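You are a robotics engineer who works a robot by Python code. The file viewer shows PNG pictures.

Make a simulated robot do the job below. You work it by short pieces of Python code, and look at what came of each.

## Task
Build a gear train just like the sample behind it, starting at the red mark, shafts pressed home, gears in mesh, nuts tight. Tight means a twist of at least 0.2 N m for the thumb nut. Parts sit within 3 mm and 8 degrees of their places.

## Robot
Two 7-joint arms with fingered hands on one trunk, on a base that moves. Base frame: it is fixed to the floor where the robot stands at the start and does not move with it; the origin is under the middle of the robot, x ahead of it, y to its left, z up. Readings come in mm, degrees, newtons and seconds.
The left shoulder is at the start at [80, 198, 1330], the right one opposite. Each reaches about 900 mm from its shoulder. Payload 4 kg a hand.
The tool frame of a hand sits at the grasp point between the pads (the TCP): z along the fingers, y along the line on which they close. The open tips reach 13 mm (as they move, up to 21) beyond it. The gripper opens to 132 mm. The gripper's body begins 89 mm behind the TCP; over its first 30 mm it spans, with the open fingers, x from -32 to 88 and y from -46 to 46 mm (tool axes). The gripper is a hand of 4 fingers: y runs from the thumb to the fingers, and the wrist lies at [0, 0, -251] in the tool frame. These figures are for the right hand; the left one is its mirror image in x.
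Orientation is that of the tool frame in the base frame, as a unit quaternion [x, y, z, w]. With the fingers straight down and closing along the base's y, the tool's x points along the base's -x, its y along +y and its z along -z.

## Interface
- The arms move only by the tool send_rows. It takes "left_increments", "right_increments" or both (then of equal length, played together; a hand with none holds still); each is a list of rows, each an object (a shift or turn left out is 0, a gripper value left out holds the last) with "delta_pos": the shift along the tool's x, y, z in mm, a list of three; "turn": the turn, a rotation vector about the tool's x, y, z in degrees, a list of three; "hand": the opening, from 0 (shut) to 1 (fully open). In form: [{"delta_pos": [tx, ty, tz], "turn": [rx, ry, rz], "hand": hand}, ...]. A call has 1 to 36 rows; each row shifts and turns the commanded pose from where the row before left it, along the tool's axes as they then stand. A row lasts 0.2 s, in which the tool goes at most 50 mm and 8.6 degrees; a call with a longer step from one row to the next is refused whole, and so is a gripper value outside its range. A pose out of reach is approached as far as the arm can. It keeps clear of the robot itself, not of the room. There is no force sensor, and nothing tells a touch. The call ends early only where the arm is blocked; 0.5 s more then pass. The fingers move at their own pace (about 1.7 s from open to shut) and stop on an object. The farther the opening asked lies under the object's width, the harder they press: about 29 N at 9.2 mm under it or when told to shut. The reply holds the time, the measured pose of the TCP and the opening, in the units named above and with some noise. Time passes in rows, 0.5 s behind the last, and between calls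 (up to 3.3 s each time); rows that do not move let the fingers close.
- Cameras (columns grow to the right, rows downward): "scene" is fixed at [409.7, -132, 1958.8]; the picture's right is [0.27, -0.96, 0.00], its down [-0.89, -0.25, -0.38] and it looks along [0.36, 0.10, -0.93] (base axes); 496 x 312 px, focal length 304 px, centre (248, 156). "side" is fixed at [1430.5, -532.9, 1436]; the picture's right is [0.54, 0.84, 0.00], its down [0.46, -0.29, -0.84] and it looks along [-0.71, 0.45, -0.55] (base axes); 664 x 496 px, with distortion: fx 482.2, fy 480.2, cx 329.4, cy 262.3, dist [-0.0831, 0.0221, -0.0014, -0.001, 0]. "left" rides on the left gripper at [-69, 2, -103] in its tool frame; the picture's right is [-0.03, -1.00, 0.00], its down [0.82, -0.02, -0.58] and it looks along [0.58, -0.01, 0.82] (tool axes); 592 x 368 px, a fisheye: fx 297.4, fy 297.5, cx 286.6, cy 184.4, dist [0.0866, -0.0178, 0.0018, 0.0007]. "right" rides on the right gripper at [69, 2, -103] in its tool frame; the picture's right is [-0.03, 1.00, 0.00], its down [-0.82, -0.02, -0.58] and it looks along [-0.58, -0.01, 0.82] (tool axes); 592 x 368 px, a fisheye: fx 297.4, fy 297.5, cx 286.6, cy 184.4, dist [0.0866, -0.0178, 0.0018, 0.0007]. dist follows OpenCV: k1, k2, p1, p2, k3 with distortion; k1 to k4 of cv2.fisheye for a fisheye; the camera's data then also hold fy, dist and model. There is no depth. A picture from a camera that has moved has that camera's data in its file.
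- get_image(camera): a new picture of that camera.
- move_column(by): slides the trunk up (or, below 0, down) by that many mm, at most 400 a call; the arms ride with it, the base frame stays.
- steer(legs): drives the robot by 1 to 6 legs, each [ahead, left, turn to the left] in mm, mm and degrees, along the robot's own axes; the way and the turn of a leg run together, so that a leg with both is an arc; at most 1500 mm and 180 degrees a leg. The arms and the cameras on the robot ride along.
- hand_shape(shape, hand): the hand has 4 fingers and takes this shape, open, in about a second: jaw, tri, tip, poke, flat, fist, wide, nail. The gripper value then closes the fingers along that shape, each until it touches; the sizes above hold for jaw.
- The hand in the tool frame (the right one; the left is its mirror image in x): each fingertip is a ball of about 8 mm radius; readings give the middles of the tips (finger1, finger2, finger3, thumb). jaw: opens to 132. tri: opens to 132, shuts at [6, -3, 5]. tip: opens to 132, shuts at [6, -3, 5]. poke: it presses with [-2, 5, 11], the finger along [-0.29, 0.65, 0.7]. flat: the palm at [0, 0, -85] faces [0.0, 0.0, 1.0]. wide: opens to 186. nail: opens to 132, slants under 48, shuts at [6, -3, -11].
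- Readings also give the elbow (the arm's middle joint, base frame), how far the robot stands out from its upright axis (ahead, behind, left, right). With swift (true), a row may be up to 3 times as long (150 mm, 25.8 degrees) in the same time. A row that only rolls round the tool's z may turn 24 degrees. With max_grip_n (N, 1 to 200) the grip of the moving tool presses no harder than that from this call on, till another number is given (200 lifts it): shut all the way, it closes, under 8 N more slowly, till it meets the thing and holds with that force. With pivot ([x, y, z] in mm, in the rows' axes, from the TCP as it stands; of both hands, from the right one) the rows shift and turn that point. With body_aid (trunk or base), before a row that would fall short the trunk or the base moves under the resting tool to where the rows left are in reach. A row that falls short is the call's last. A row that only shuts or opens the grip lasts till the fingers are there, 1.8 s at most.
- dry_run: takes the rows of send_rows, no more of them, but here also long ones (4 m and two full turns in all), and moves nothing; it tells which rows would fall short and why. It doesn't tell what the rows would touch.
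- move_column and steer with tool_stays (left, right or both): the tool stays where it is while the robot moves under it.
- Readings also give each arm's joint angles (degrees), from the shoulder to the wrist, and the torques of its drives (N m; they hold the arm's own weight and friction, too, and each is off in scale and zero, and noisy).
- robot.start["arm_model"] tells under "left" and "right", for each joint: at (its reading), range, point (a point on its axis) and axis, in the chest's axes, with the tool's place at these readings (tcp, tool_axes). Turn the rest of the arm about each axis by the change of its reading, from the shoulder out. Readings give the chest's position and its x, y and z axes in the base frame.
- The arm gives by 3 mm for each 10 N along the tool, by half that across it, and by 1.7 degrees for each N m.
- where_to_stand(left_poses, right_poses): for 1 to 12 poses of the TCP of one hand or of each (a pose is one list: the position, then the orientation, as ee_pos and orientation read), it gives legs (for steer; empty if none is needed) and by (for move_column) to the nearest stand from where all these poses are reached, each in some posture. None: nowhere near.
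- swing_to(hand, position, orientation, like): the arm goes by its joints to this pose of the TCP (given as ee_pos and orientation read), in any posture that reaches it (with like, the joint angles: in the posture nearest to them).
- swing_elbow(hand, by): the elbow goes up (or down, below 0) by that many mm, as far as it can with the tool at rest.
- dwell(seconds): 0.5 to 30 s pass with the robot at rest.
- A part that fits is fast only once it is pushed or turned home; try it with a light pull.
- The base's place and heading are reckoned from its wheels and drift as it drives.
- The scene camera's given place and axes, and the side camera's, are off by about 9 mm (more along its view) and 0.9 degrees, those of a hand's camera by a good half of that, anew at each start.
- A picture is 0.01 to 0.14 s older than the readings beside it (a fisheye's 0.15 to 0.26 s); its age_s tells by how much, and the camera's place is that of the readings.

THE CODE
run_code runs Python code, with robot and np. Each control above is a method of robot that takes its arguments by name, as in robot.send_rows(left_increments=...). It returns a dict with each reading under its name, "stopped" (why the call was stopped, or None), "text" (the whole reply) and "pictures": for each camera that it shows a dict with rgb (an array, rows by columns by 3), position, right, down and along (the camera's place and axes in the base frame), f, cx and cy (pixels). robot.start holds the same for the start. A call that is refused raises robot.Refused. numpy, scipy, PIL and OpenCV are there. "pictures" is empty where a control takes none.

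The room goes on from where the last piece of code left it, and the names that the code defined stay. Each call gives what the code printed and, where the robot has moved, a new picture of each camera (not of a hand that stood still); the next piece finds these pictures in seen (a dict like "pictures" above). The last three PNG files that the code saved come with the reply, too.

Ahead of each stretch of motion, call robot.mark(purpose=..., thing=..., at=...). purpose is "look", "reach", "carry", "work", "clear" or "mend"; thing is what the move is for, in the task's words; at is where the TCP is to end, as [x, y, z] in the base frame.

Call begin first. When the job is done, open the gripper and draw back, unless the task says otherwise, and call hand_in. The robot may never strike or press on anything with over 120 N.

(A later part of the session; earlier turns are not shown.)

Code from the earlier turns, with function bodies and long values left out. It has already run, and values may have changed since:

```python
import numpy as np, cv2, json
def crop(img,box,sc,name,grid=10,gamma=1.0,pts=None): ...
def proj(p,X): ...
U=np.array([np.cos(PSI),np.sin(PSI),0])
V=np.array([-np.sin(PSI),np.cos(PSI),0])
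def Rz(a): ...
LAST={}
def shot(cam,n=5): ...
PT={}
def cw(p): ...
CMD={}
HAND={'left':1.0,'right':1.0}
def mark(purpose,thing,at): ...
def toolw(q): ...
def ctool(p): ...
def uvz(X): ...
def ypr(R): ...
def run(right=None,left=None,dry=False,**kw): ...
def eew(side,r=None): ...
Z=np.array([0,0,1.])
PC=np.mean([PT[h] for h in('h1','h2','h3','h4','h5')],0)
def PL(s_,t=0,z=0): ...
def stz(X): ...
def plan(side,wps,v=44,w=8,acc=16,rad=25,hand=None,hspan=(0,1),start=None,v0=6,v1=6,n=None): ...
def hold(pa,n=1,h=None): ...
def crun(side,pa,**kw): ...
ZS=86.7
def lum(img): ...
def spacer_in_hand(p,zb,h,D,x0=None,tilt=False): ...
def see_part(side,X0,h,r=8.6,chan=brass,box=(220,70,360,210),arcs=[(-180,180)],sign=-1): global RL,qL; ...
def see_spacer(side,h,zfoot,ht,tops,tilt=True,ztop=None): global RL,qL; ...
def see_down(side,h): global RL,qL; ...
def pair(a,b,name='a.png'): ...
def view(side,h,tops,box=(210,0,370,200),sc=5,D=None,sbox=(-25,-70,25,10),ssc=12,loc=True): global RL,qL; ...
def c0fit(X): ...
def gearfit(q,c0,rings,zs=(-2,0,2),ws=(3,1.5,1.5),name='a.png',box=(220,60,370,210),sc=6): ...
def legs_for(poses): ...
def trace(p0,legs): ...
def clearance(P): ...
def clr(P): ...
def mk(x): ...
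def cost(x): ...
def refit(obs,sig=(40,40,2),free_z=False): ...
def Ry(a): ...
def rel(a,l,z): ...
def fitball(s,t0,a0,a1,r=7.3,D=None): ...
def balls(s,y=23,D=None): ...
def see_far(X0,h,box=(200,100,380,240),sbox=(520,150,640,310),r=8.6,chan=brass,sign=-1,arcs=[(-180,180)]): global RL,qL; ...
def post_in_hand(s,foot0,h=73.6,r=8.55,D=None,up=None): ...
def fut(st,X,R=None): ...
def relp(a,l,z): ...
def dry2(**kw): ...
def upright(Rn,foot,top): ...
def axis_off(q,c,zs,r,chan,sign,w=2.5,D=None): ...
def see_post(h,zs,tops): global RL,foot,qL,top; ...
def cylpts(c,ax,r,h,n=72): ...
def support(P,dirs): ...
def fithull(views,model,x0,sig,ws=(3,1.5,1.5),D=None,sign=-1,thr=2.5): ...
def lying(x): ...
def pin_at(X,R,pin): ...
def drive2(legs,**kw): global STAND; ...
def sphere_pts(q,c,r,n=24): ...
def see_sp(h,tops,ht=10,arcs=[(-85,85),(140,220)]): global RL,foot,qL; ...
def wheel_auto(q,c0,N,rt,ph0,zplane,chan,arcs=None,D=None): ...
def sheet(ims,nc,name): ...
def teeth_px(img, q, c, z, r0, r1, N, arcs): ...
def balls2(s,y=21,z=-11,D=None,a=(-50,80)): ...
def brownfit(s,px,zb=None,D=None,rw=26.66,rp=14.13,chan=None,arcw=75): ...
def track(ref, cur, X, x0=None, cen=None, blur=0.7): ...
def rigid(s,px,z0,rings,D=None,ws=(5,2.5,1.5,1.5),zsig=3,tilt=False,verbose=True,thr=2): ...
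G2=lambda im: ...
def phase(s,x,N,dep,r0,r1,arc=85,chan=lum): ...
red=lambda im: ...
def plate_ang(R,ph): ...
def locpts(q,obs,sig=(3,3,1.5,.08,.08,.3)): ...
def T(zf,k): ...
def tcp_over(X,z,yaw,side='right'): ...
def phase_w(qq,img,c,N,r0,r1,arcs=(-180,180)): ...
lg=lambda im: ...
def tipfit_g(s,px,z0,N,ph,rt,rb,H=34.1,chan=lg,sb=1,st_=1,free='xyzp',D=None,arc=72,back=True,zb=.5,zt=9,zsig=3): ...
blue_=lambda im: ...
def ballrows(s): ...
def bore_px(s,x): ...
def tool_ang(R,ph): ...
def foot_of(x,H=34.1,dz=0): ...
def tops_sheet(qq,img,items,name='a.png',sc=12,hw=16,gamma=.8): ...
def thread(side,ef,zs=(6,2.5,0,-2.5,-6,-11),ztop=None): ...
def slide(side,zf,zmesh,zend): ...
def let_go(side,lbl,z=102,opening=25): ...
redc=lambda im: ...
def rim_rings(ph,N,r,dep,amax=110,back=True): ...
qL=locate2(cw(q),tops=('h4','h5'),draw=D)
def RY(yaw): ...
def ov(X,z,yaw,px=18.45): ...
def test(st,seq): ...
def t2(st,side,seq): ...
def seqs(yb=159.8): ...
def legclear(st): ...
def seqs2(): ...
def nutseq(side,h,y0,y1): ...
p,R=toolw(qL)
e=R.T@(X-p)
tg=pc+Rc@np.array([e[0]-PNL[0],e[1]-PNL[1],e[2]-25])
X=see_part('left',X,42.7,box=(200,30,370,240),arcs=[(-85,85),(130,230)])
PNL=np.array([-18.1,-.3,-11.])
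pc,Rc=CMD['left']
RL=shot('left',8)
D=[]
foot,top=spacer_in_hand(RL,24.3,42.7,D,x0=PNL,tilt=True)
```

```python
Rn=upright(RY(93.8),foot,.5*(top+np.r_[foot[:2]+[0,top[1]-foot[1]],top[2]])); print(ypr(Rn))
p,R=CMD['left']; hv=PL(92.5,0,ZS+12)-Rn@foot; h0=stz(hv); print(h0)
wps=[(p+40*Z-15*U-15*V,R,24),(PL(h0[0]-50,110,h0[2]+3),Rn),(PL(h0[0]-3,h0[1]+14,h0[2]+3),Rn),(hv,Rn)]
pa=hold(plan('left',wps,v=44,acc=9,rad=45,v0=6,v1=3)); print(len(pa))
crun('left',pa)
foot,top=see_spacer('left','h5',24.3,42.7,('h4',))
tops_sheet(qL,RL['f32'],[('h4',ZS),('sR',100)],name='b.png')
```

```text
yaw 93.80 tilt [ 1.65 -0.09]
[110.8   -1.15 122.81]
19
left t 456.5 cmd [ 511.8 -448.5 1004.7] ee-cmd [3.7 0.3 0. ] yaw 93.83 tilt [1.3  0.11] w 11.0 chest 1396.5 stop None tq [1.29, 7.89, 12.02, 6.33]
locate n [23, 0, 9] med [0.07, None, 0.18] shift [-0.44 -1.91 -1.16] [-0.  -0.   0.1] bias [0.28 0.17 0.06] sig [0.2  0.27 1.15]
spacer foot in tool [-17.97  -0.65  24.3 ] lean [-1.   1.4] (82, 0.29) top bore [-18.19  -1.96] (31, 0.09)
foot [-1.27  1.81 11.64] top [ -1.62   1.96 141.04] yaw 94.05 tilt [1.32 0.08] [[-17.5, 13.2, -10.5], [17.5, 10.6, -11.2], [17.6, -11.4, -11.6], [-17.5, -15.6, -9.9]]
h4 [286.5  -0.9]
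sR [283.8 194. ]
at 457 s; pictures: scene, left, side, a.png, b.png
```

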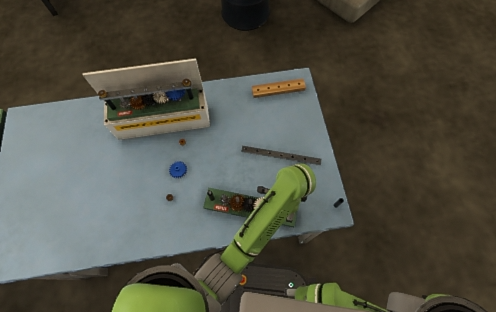

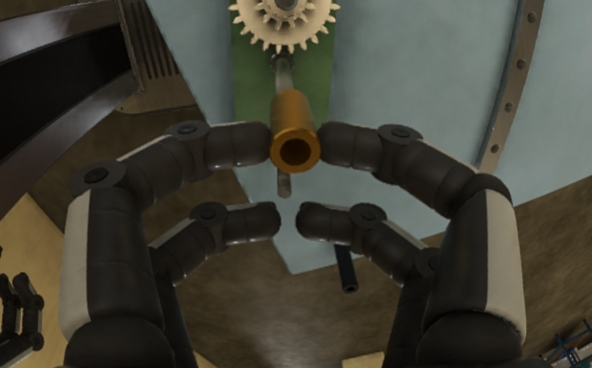

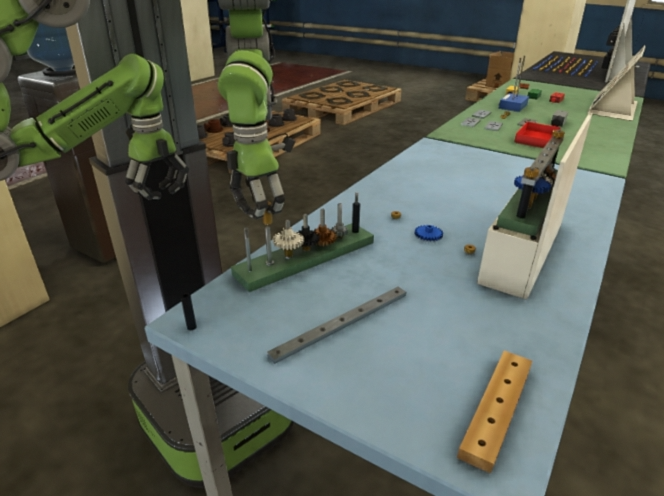

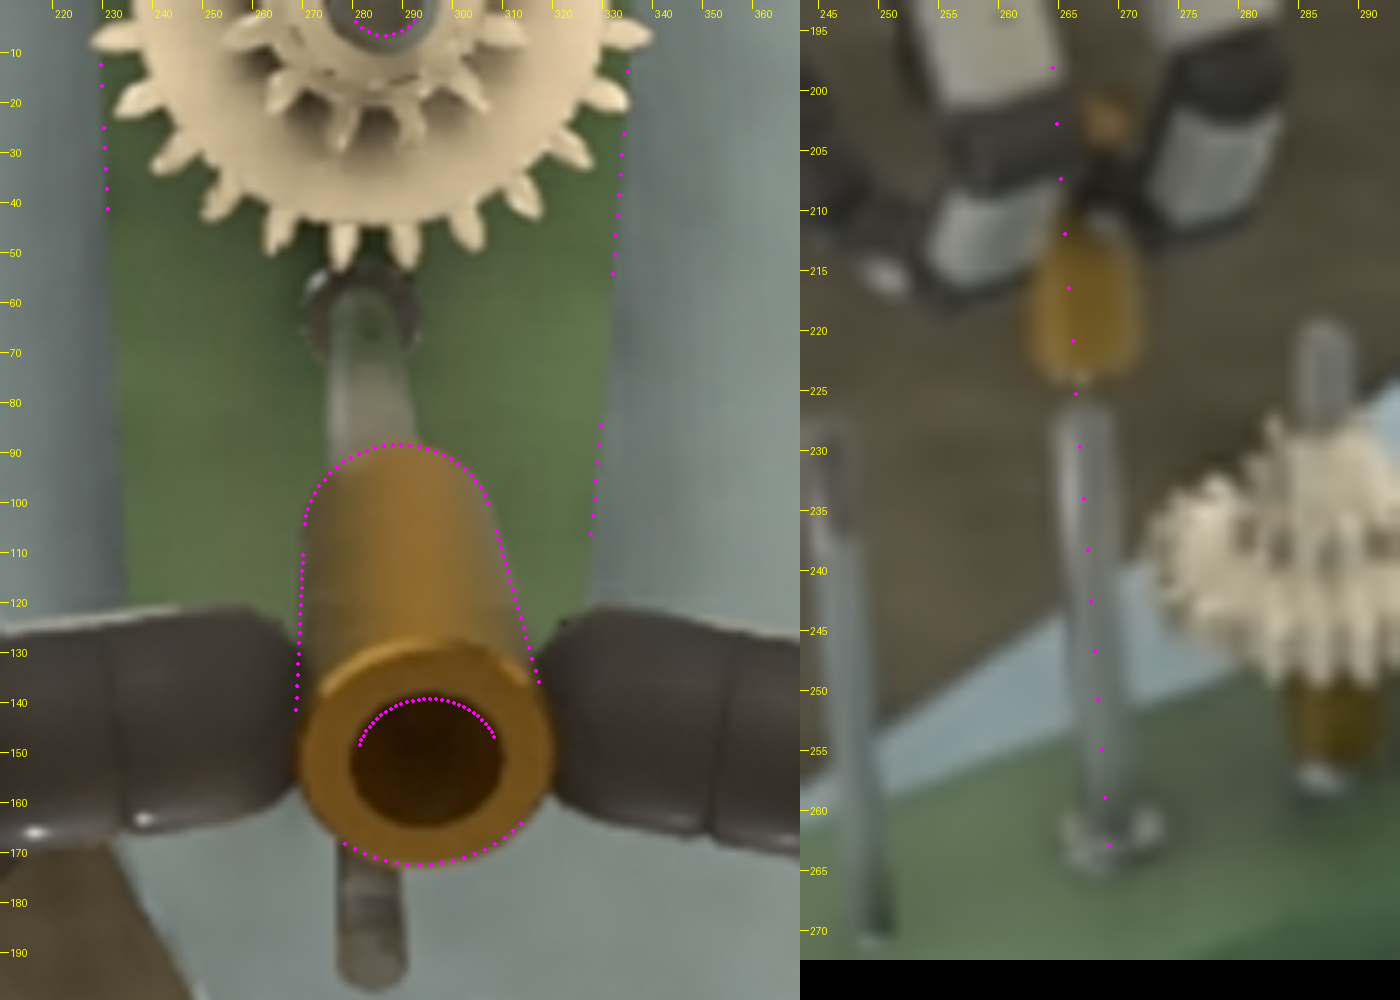

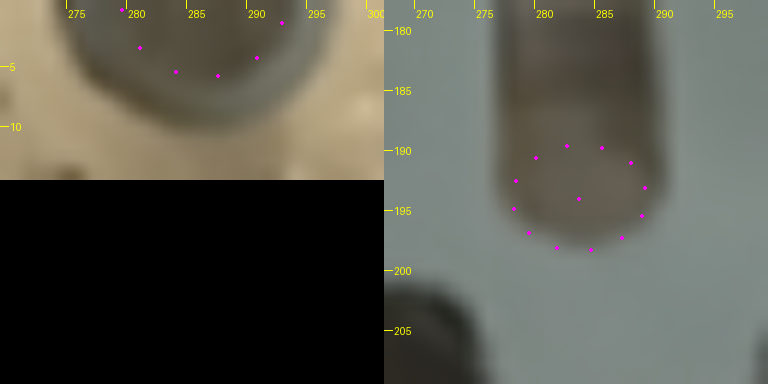

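```python
p,R=toolw(qL); ef=stz(p+R@foot)-[92.5,0,0]
thread('left',ef,zs=(7,4,2,0,-2.5,-6,-11))
see_down('left','h5')
```

```text
left t 459.2 cmd [ 509.6 -449.   982.1] ee-cmd [ 3.7  2.  -0.7] yaw 93.83 tilt [1.3  0.11] w 9.9 chest 1396.5 stop None tq [1.02, 7.42, 11.53, 6.68]
[[-18.9, 13.4, -10.0], [18.5, 9.5, -12.5], [17.7, -9.9, -12.3], [-17.5, -15.6, -9.9]]
at 459 s; pictures: scene, left, side, a.png
```

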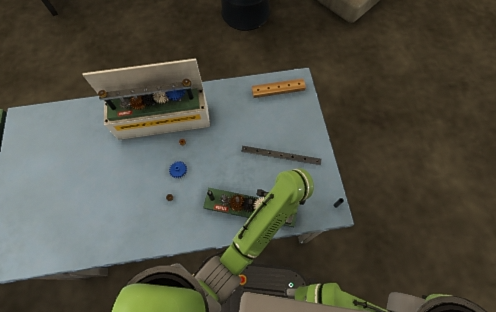

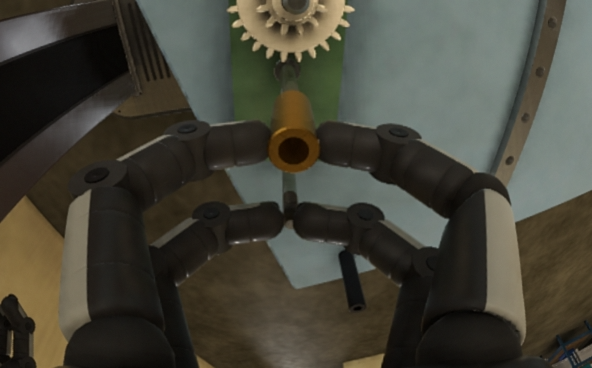

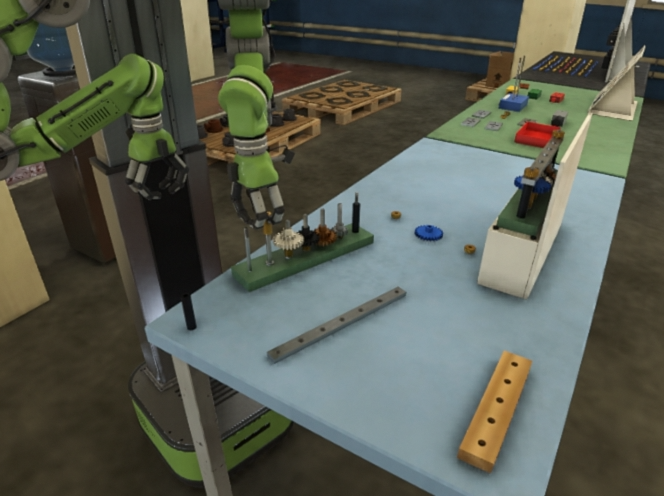

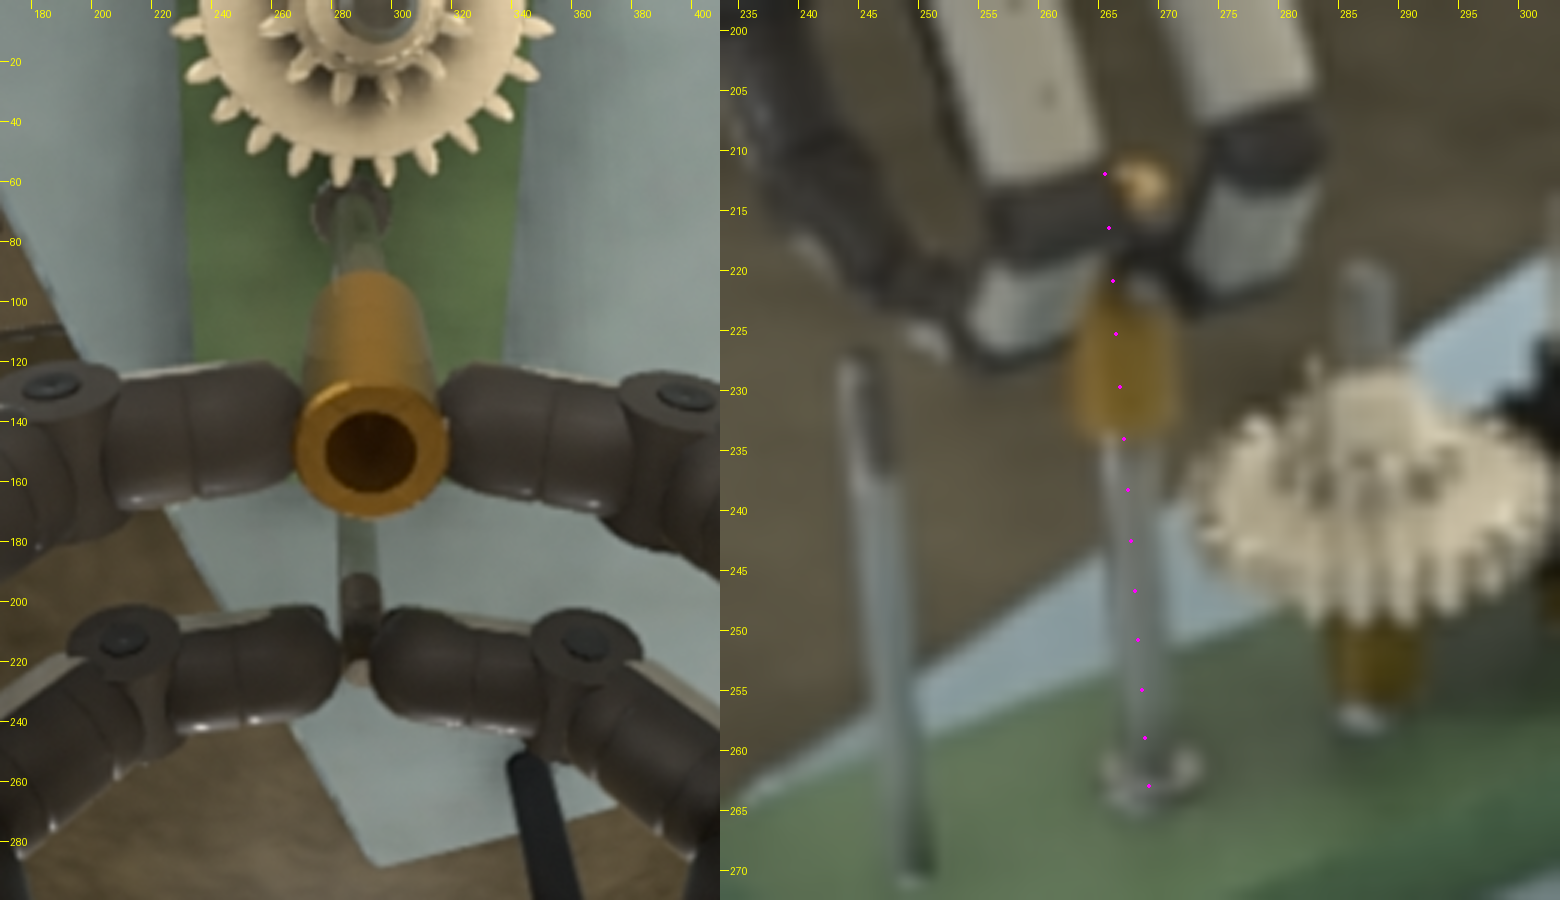

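```python
pc,Rc=CMD['left']; zf=ZS-11
crun('left',plan('left',[(pc-(zf-55)*Z,Rc,9),(pc-(zf-4.5)*Z,Rc,13)],v0=5,v1=3,rad=1))
see_down('left','h5')
```

```text
left t 461.0 cmd [ 509.6 -449.   910.9] ee-cmd [ 2.8  1.6 -0.8] yaw 93.83 tilt [ 1.53 -0.18] w 10.5 chest 1392.7 stop None tq [0.87, 6.68, 10.47, 6.79]
[[-17.5, 13.7, -10.0], [18.0, 10.8, -11.0], [17.8, -10.9, -10.9], [-18.3, -16.2, -10.1]]
at 461 s; pictures: scene, left, side, a.png
```

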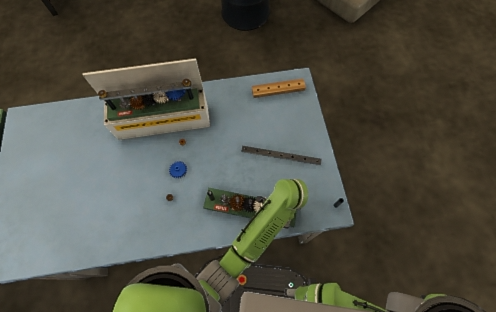

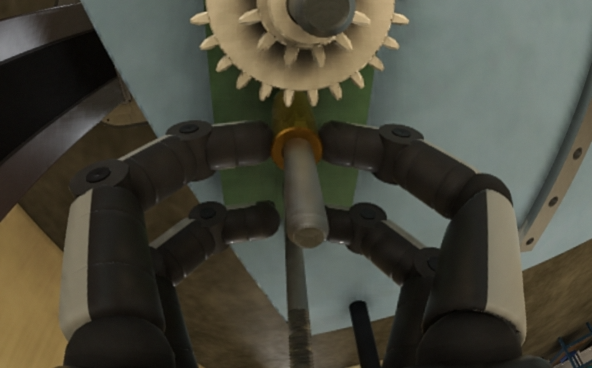

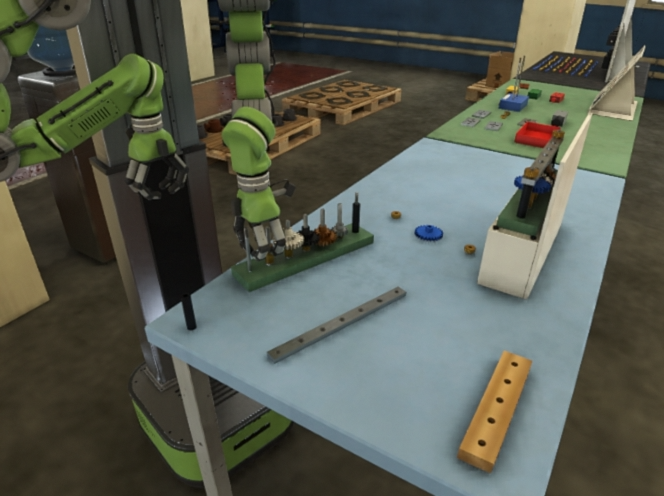

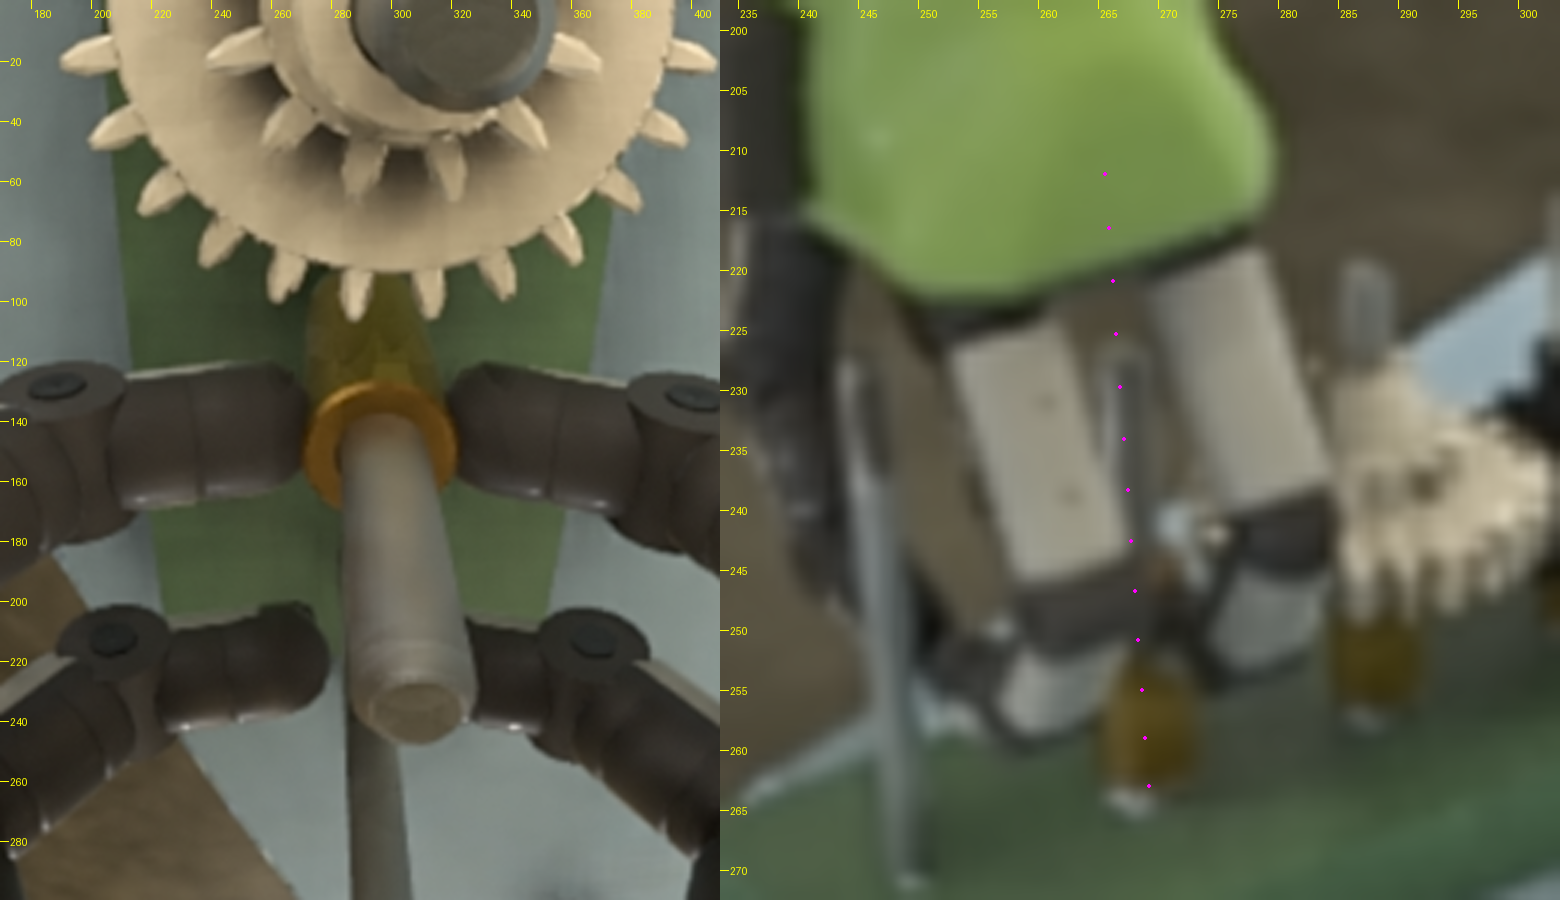

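```python
p,R=CMD['left']; up=np.r_[p[:2],PC[2]+116]; hv,Rb=ov(PT['blue'],896,159.8,-18.1)
mark('clear','long spacer',up)
pa1=[(p,R,26/132)]+plan('left',[(up,R,26),(PL(70,80,118),RY(105)),(hv+45*Z-20*U-25*V,Rb),(hv,Rb)],v=44,acc=12,rad=14,v0=6,v1=5)
print(len(pa1)); t=run(left=pa1,dry=True); print(t); assert t.startswith('every')
mark('reach','blue gear',hv-28*Z)
run(left=hold(pa1))
q=shot('left',10); crop(q['f32'],(210,10,370,170),7,'a.png',gamma=.6)
S=shot('side',10); c=proj(cw(S),PL(70))[0]; crop(S['f32'],(c[0]-45,c[1]-55,c[0]+45,c[1]+15),12,'b.png',grid=5,gamma=.7,pts=proj(cw(S),np.array([PL(92.5,0,z) for z in (2,45,86.7)])))
```

```text
18
every row is in reach
left t 466.6 cmd [ 757.  -111.7  896. ] ee-cmd [ 4.2  0.7 -1.1] yaw 159.64 tilt [-0.14 -0.18] w 26.1 chest 1392.2 stop None tq [1.29, 13.25, 12.28, 6.87]
at 467 s; pictures: scene, left, side, a.png, b.png
```

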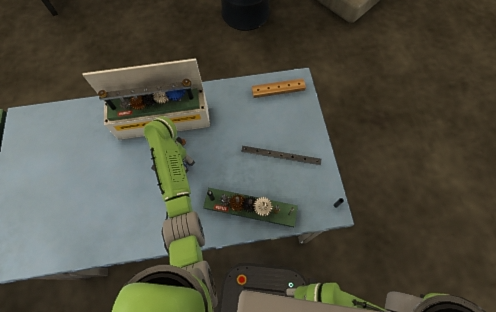

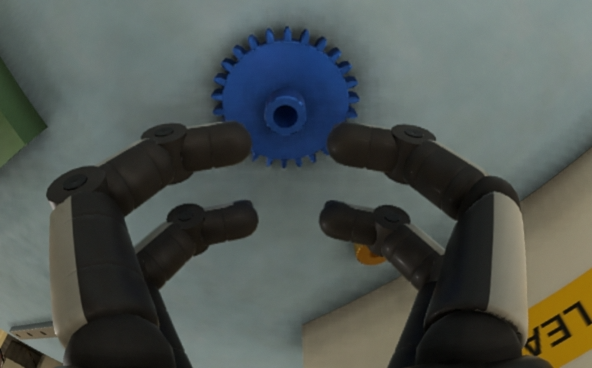

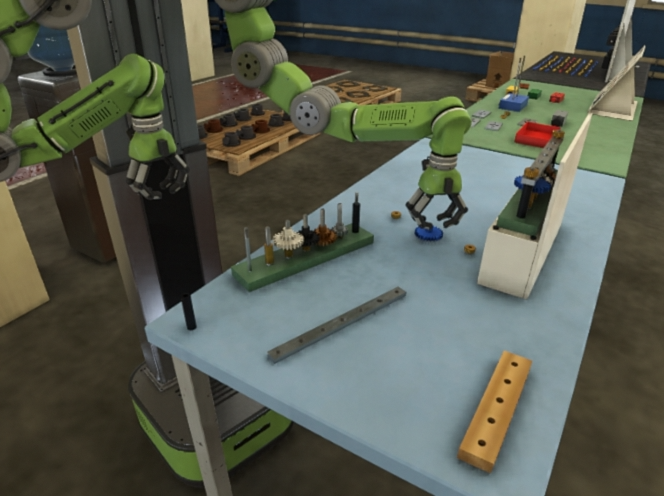

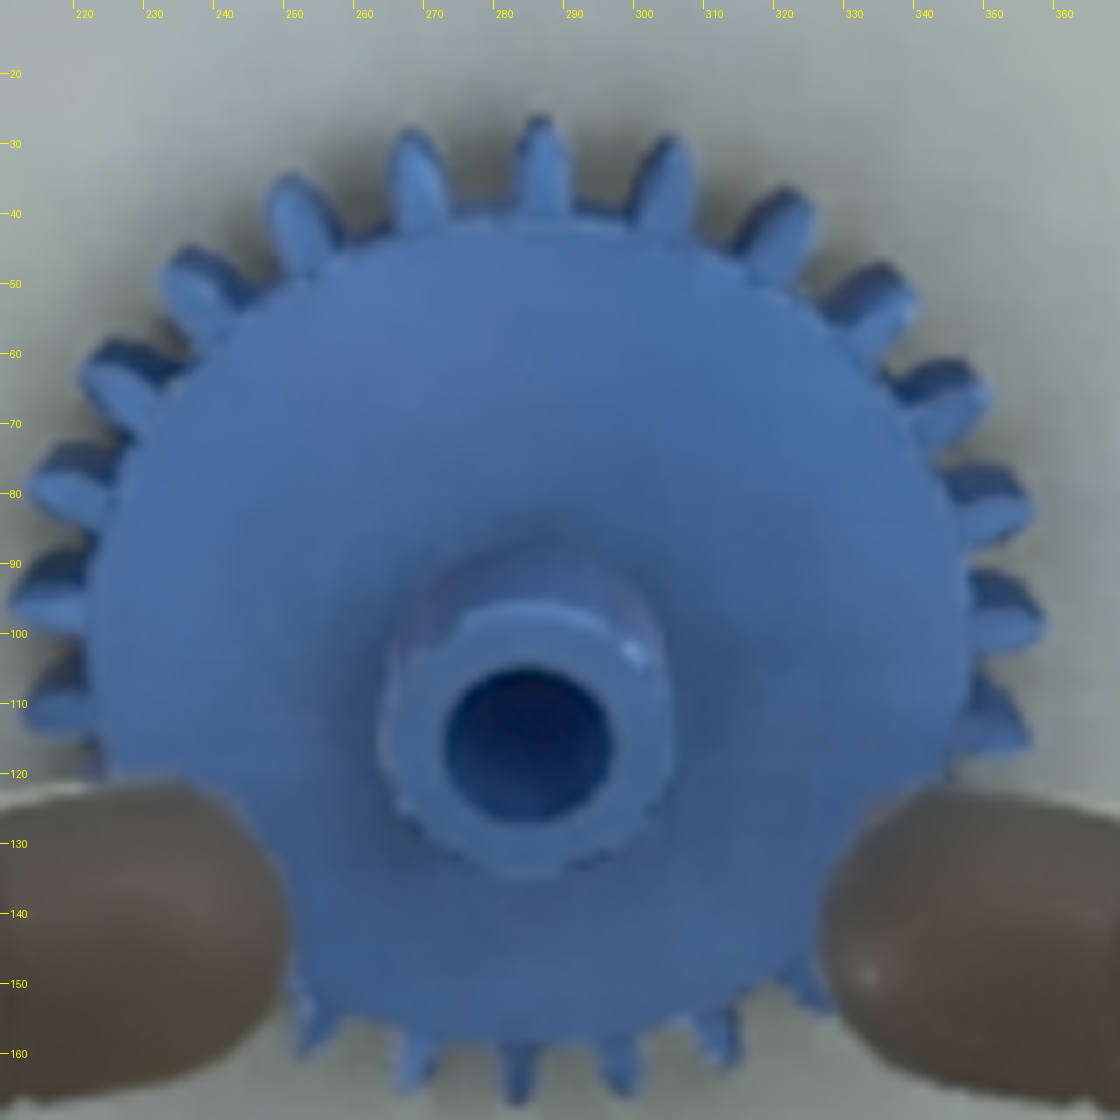

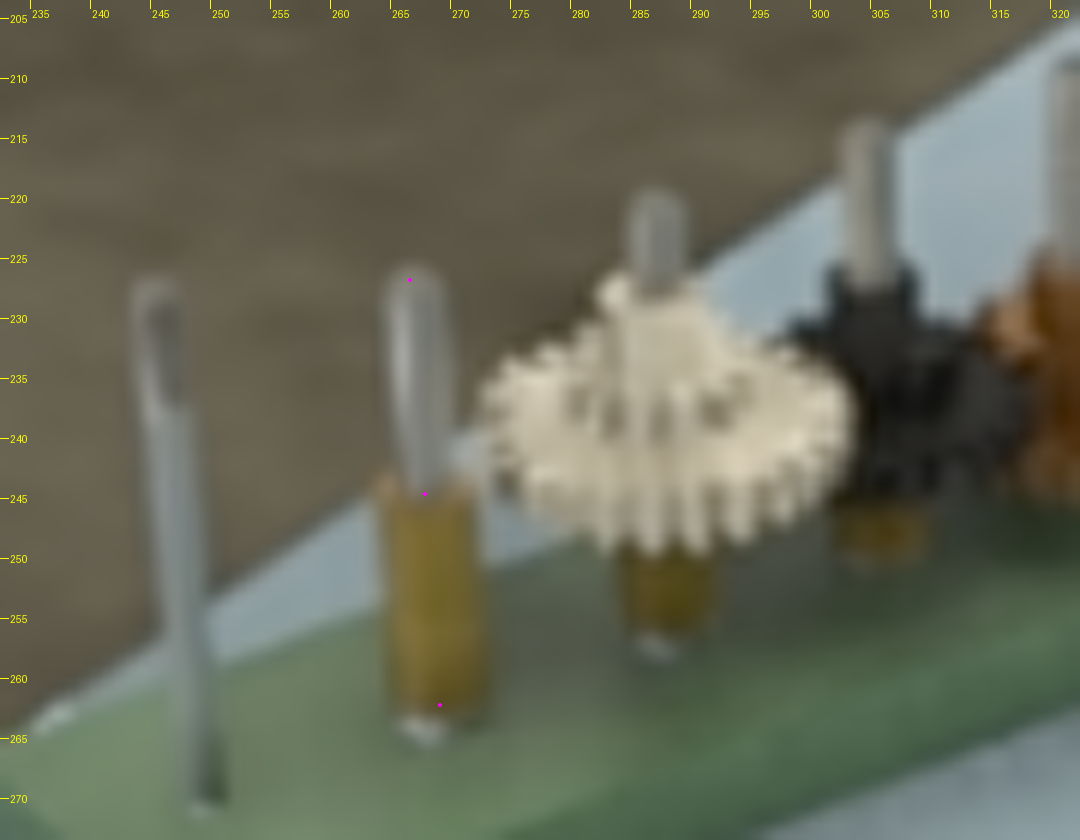

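```python
lgg=lambda im:40*np.log(im[:,:,1]+im[:,:,0]+10)
p,R=toolw(cw(q)); print('tool z',p[2],eew('left')[0][2])
for z0 in (12,13.3):
    D=[]; xl,e=tipfit_g(q,(285,116),z0,26,180.5,35.1,5.0,H=22.8,chan=lgg,free='xyptb',D=D,arc=72)
xx,e=rigid(q,(285,116),13.3,[(xl[5],0,[(-180,180)],1,lgg),(29.6,12.8,[(a-1.5,a+1.5) for a in (np.arange(26)+.5)*360/26-180+(xl[3]-180) if 60<abs(a)<100 or abs(a)>158],1,lgg)],D=D)
crop(q['f32'],(205,10,370,175),6,'a.png',gamma=.6,pts=D)
pc,Rc=CMD['left']; P26=360/26; print('tooth at',(plate_ang(Rc,xl[3])+P26/2)%P26-P26/2)
print(balls2(q,y=20.5,a=(-25,70)))
```

```text
tool z 895.5101201367637 894.9
hub top [-18.25   1.4   12.  ] ph 179.61 r [34.11  4.97] tilt [-0.  0.] n 60 15 med 0.08 0.21
hub top [-17.71   1.38  13.3 ] ph 179.33 r [34.44  5.02] tilt [-0.  0.] n 60 15 med 0.06 0.41
hub top in tool [-17.71   1.36  13.32] tilt [-0. -0.] n [90, 28] med [0.08, 1.39]
tooth at -2.6056749068143183
[(array([-17.59,  20.82,   7.33]), array([-18.04, -20.97,   7.57]), array([-17.815,  -0.075])), (array([19.07, 19.87,  7.38]), array([ 19.07, -20.91,   7.41]), array([19.07, -0.52]))]
at 467 s; pictures: a.png
```

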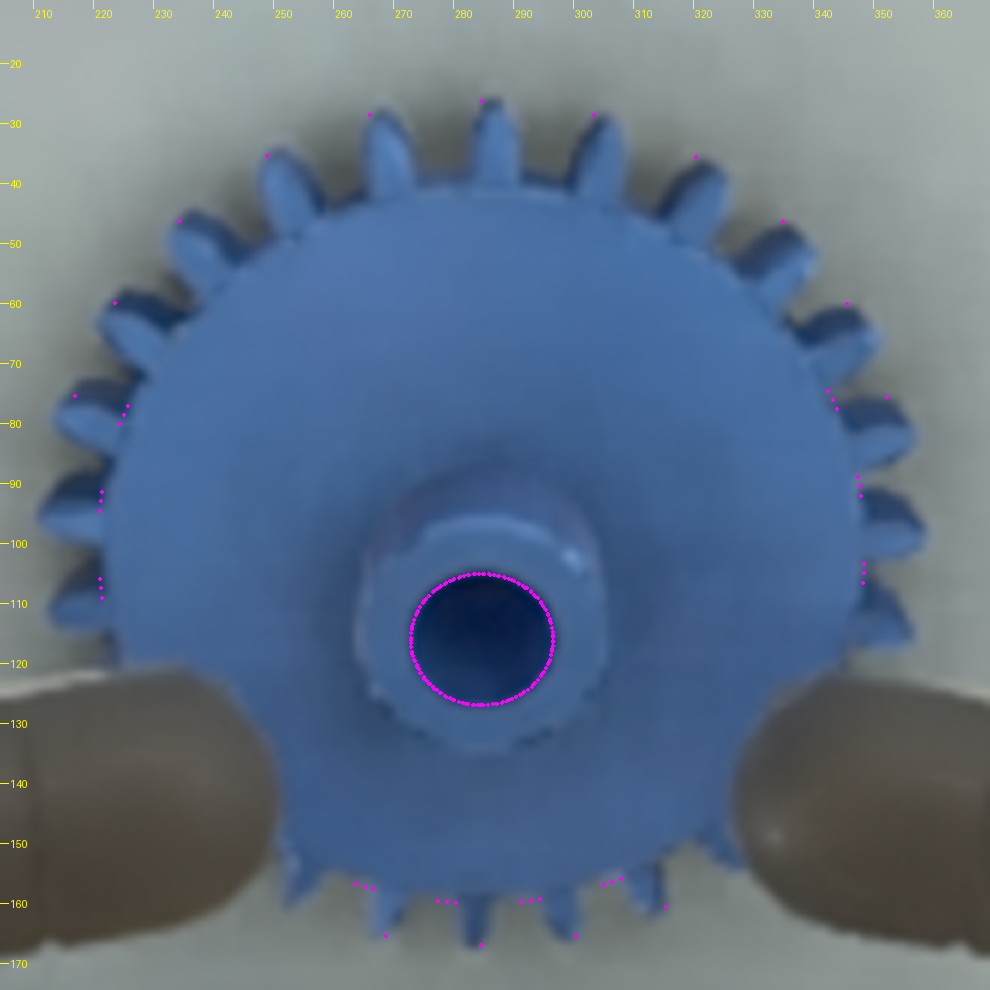

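```python
xl,e=tipfit_g(q,(285,116),13.6,26,180.5,34.6,5.0,H=22.8,chan=lgg,free='xytb',arc=72)
pc,Rc=CMD['left']; Rb2=Rz(-3.1)@Rc; X=pc+Rc@xl[:3]; tg=X-Rb2@np.array([-17.95,-.3,-13.6])
mark('reach','blue gear',tg)
crun('left',hold(plan('left',[(tg+9*Z,Rb2),(tg,Rb2)],v=8,v0=5,v1=2.5,rad=3,hand=22/132,hspan=(.1,.3)),2),max_grip_n=8)
q=shot('left',10); D=[]; print(LAST['left_fingertips']); x,e=tipfit_g(q,(290,146.5),-13.6,26,180.5-3.1,xl[4],xl[5],H=22.8,chan=lgg,free='xyz',D=D,arc=72); bore_px(q,x)
crop(q['f32'],(195,20,385,200),5,'a.png',gamma=.6,pts=D+list(proj(ctool(q),np.array([[-17.95,-.3,-11]]))))
```

```text
hub top [-17.56   1.35  13.6 ] ph 180.5 r [34.71  5.04] tilt [0. 0.] n 60 15 med 0.08 0.15
left t 468.2 cmd [ 755.3 -113.8  868.8] ee-cmd [ 3.8 -0.4 -2.2] yaw 156.85 tilt [ 0.04 -0.32] w 21.4 chest 1392.2 stop None tq [1.07, 14.11, 11.67, 6.28]
[[-18.4, 18.8, -10.9], [17.4, 18.9, -10.8], [18.5, -18.5, -11.0], [-18.0, -18.9, -9.3]]
hub top [-18.07  -0.48 -13.86] ph 177.4 r [34.71  5.04] tilt [-0. -0.] n 60 15 med 0.1 0.19
bore px [290.47 146.53]
at 468 s; pictures: scene, left, side, a.png
```

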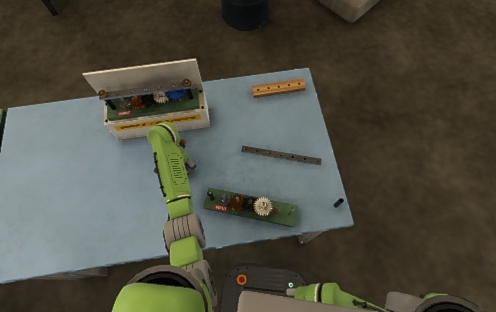

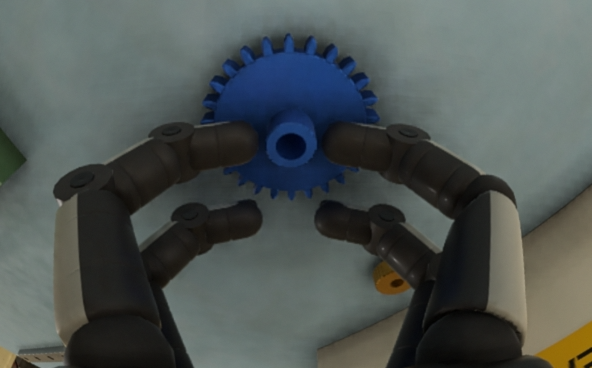

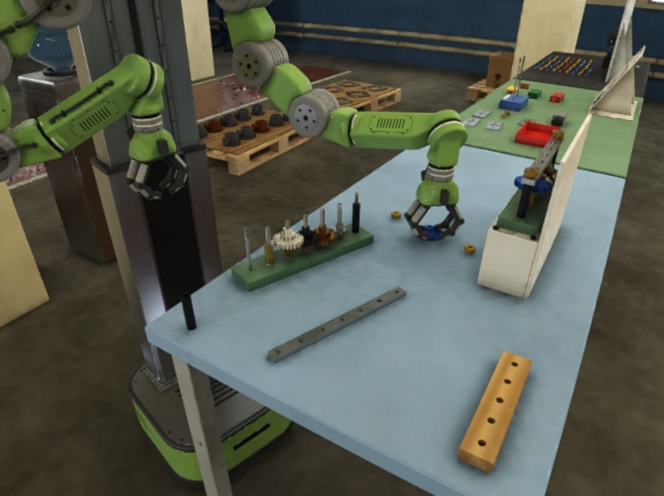

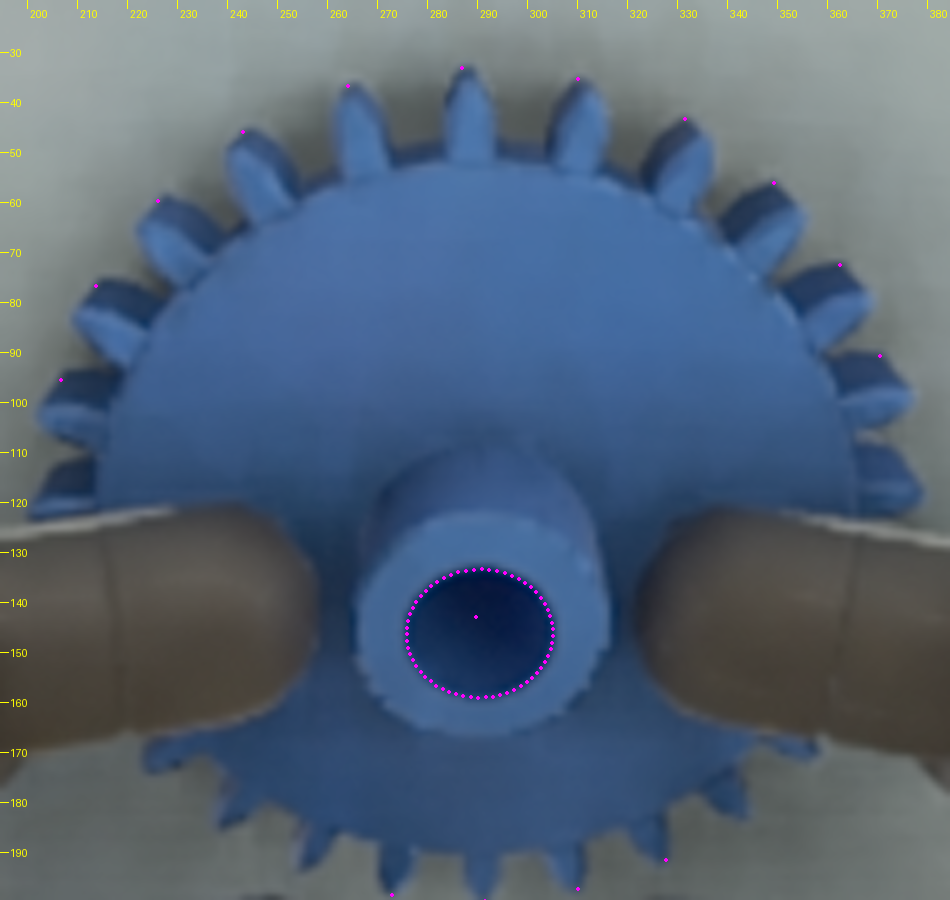

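```python
pc,Rc=CMD['left']; tg=pc+Rc@np.array([0,0,.4])
def bluefit(free='xyz',z0=-14.2,px=(290,147),D=None):
    global q,x
    q=shot('left',8); print(LAST['left_fingertips']); x,e=tipfit_g(q,px,z0,26,x[3],xl[4],xl[5],H=22.8,chan=lgg,free=free,D=D,arc=72); bore_px(q,x); return e
run(left=[(tg,Rc,0.),(tg,Rc,None)],max_grip_n=5)
e=bluefit(); t=np.array(LAST['left_fingertips'])
if t[0,1]-t[3,1]<33.8 and abs(x[0]+18)<.6 and e<.5:
    run(left=[(tg,Rc,0.),(tg,Rc,None),(tg,Rc,None)],max_grip_n=12)
D=[]; e=bluefit(free='xyzp',D=D)
crop(q['f32'],(195,20,385,240),5,'a.png',gamma=.6,pts=D+list(proj(ctool(q),np.array([[-17.95,-.3,-11]]))))
```

```text
left t 469.3 cmd [ 755.3 -113.8  868.4] ee-cmd [ 3.8 -0.4 -2. ] yaw 156.85 tilt [ 0.04 -0.32] w 9.5 chest 1392.1 stop None tq [1.39, 13.44, 12.03, 7.14]
[[-18.5, 16.3, -10.6], [17.7, 6.8, -10.6], [18.3, -6.6, -9.9], [-18.1, -17.5, -11.2]]
hub top [-18.04  -0.34 -14.68] ph 177.4 r [34.71  5.04] tilt [-0. -0.] n 60 15 med 0.13 0.19
bore px [290.11 147.76]
[[-18.5, 16.3, -10.6], [17.7, 6.8, -10.6], [18.3, -6.6, -9.9], [-18.1, -17.5, -11.2]]
hub top [-17.88  -0.34 -14.4 ] ph 176.29 r [34.71  5.04] tilt [-0.  0.] n 60 15 med 0.15 1.2
bore px [290.07 147.76]
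at 469 s; pictures: scene, left, side, a.png
```

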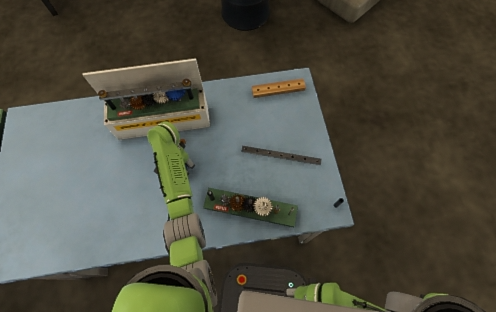

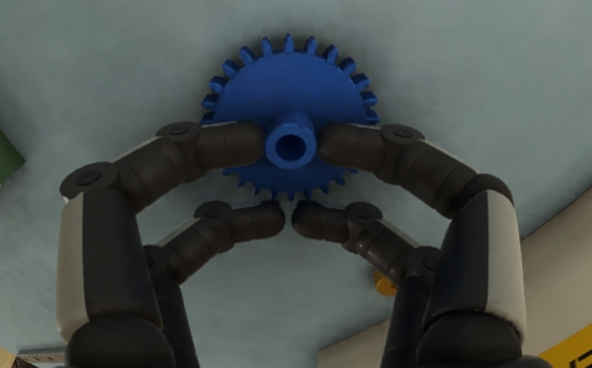

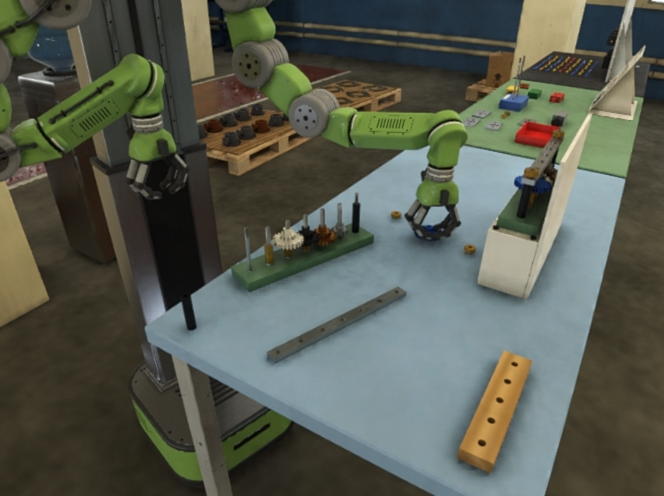

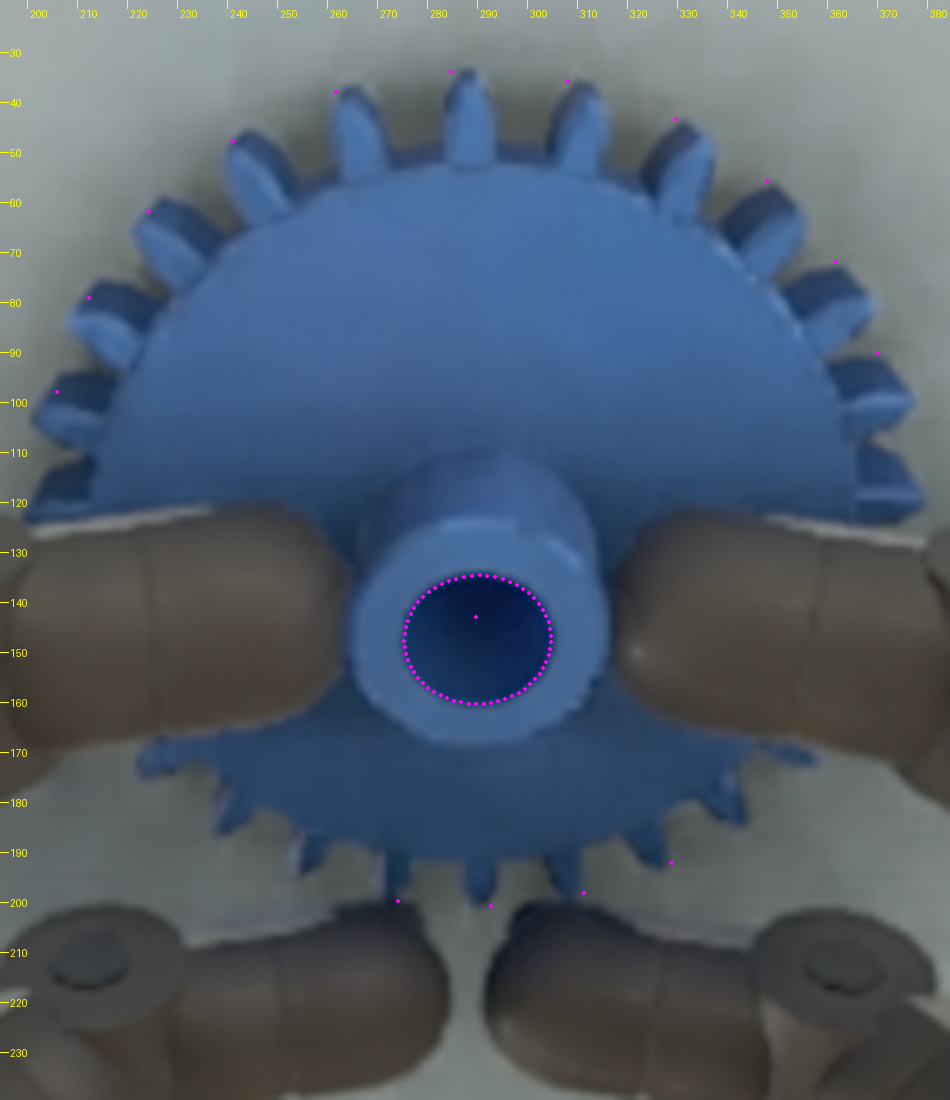

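```python
import time
tg,Rc=CMD['left']; print(uvz(tg),ypr(Rc),HAND)
run(left=[(tg,Rc,0.),(tg,Rc,None),(tg,Rc,None)],max_grip_n=12)
x[3]=177.8
D=[]; bluefit(D=D)
crop(q['f32'],(220,80,360,230),6,'a.png',grid=10,gamma=.8,pts=D)
```

```text
[ 755.3 -113.8  868.4] yaw 156.70 tilt [0. 0.] {'left': 0.0, 'right': 0.16666666666666666}
left t 470.0 cmd [ 755.3 -113.8  868.4] ee-cmd [ 3.9 -0.2 -1.7] yaw 156.85 tilt [ 0.04 -0.32] w 5.9 chest 1392.2 stop None tq [1.09, 13.82, 11.94, 6.23]
[[-18.1, 14.0, -10.6], [18.1, 6.1, -12.1], [17.6, -5.7, -12.4], [-17.9, -13.6, -11.3]]
hub top [-17.05   0.12 -12.43] ph 177.8 r [34.71  5.04] tilt [-0.  0.] n 60 13 med 0.47 0.91
bore px [288.63 147.08]
at 470 s; pictures: scene, left, side, a.png
```

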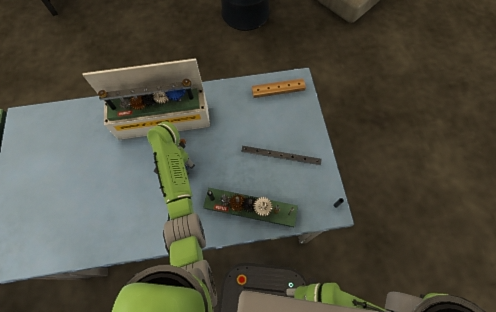

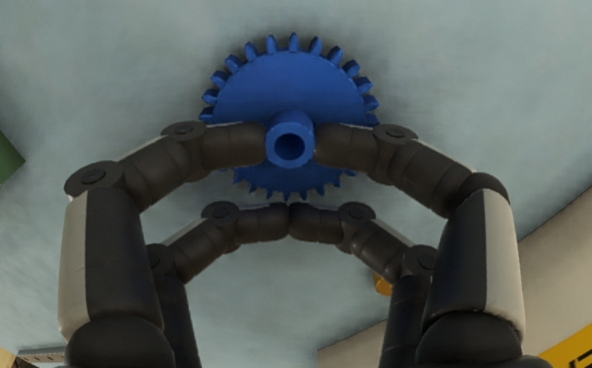

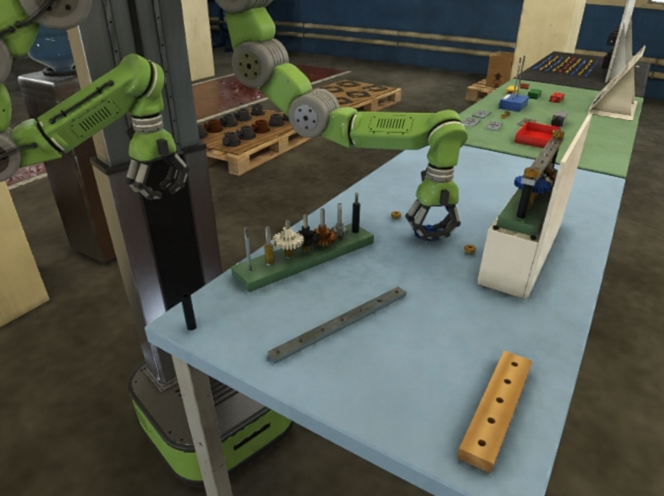

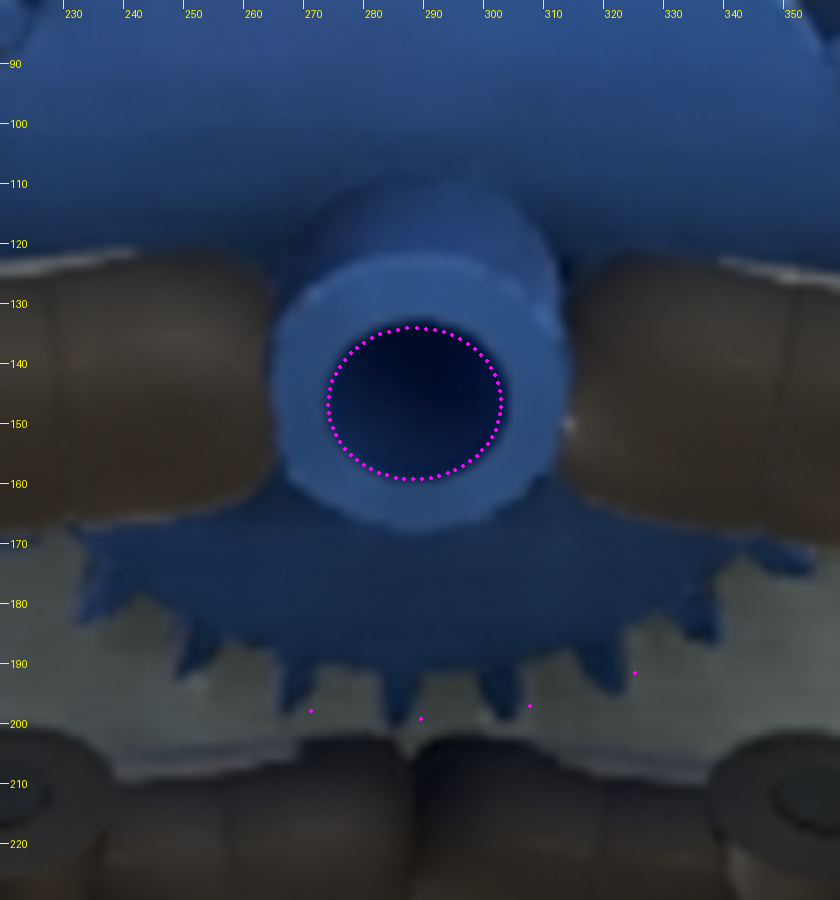

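```python
for ph0 in (174.5,181):
    x[3]=ph0; D=[]; bluefit(free='xyzp',D=D)
crop(q['f32'],(185,20,395,215),5,'a.png',grid=10,gamma=.8,pts=D)
```

```text
[[-18.1, 14.0, -10.6], [18.1, 6.1, -12.1], [17.6, -5.7, -12.4], [-17.9, -13.6, -11.3]]
hub top [-18.14   0.03 -14.21] ph 179.47 r [34.71  5.04] tilt [-0.  0.] n 60 15 med 0.22 0.95
bore px [289.01 146.83]
[[-18.1, 14.0, -10.6], [18.1, 6.1, -12.1], [17.6, -5.7, -12.4], [-17.9, -13.6, -11.3]]
hub top [-18.49   0.04 -14.85] ph 179.9 r [34.71  5.04] tilt [-0.  0.] n 60 14 med 0.14 0.93
bore px [289.02 146.82]
at 470 s; pictures: a.png
```

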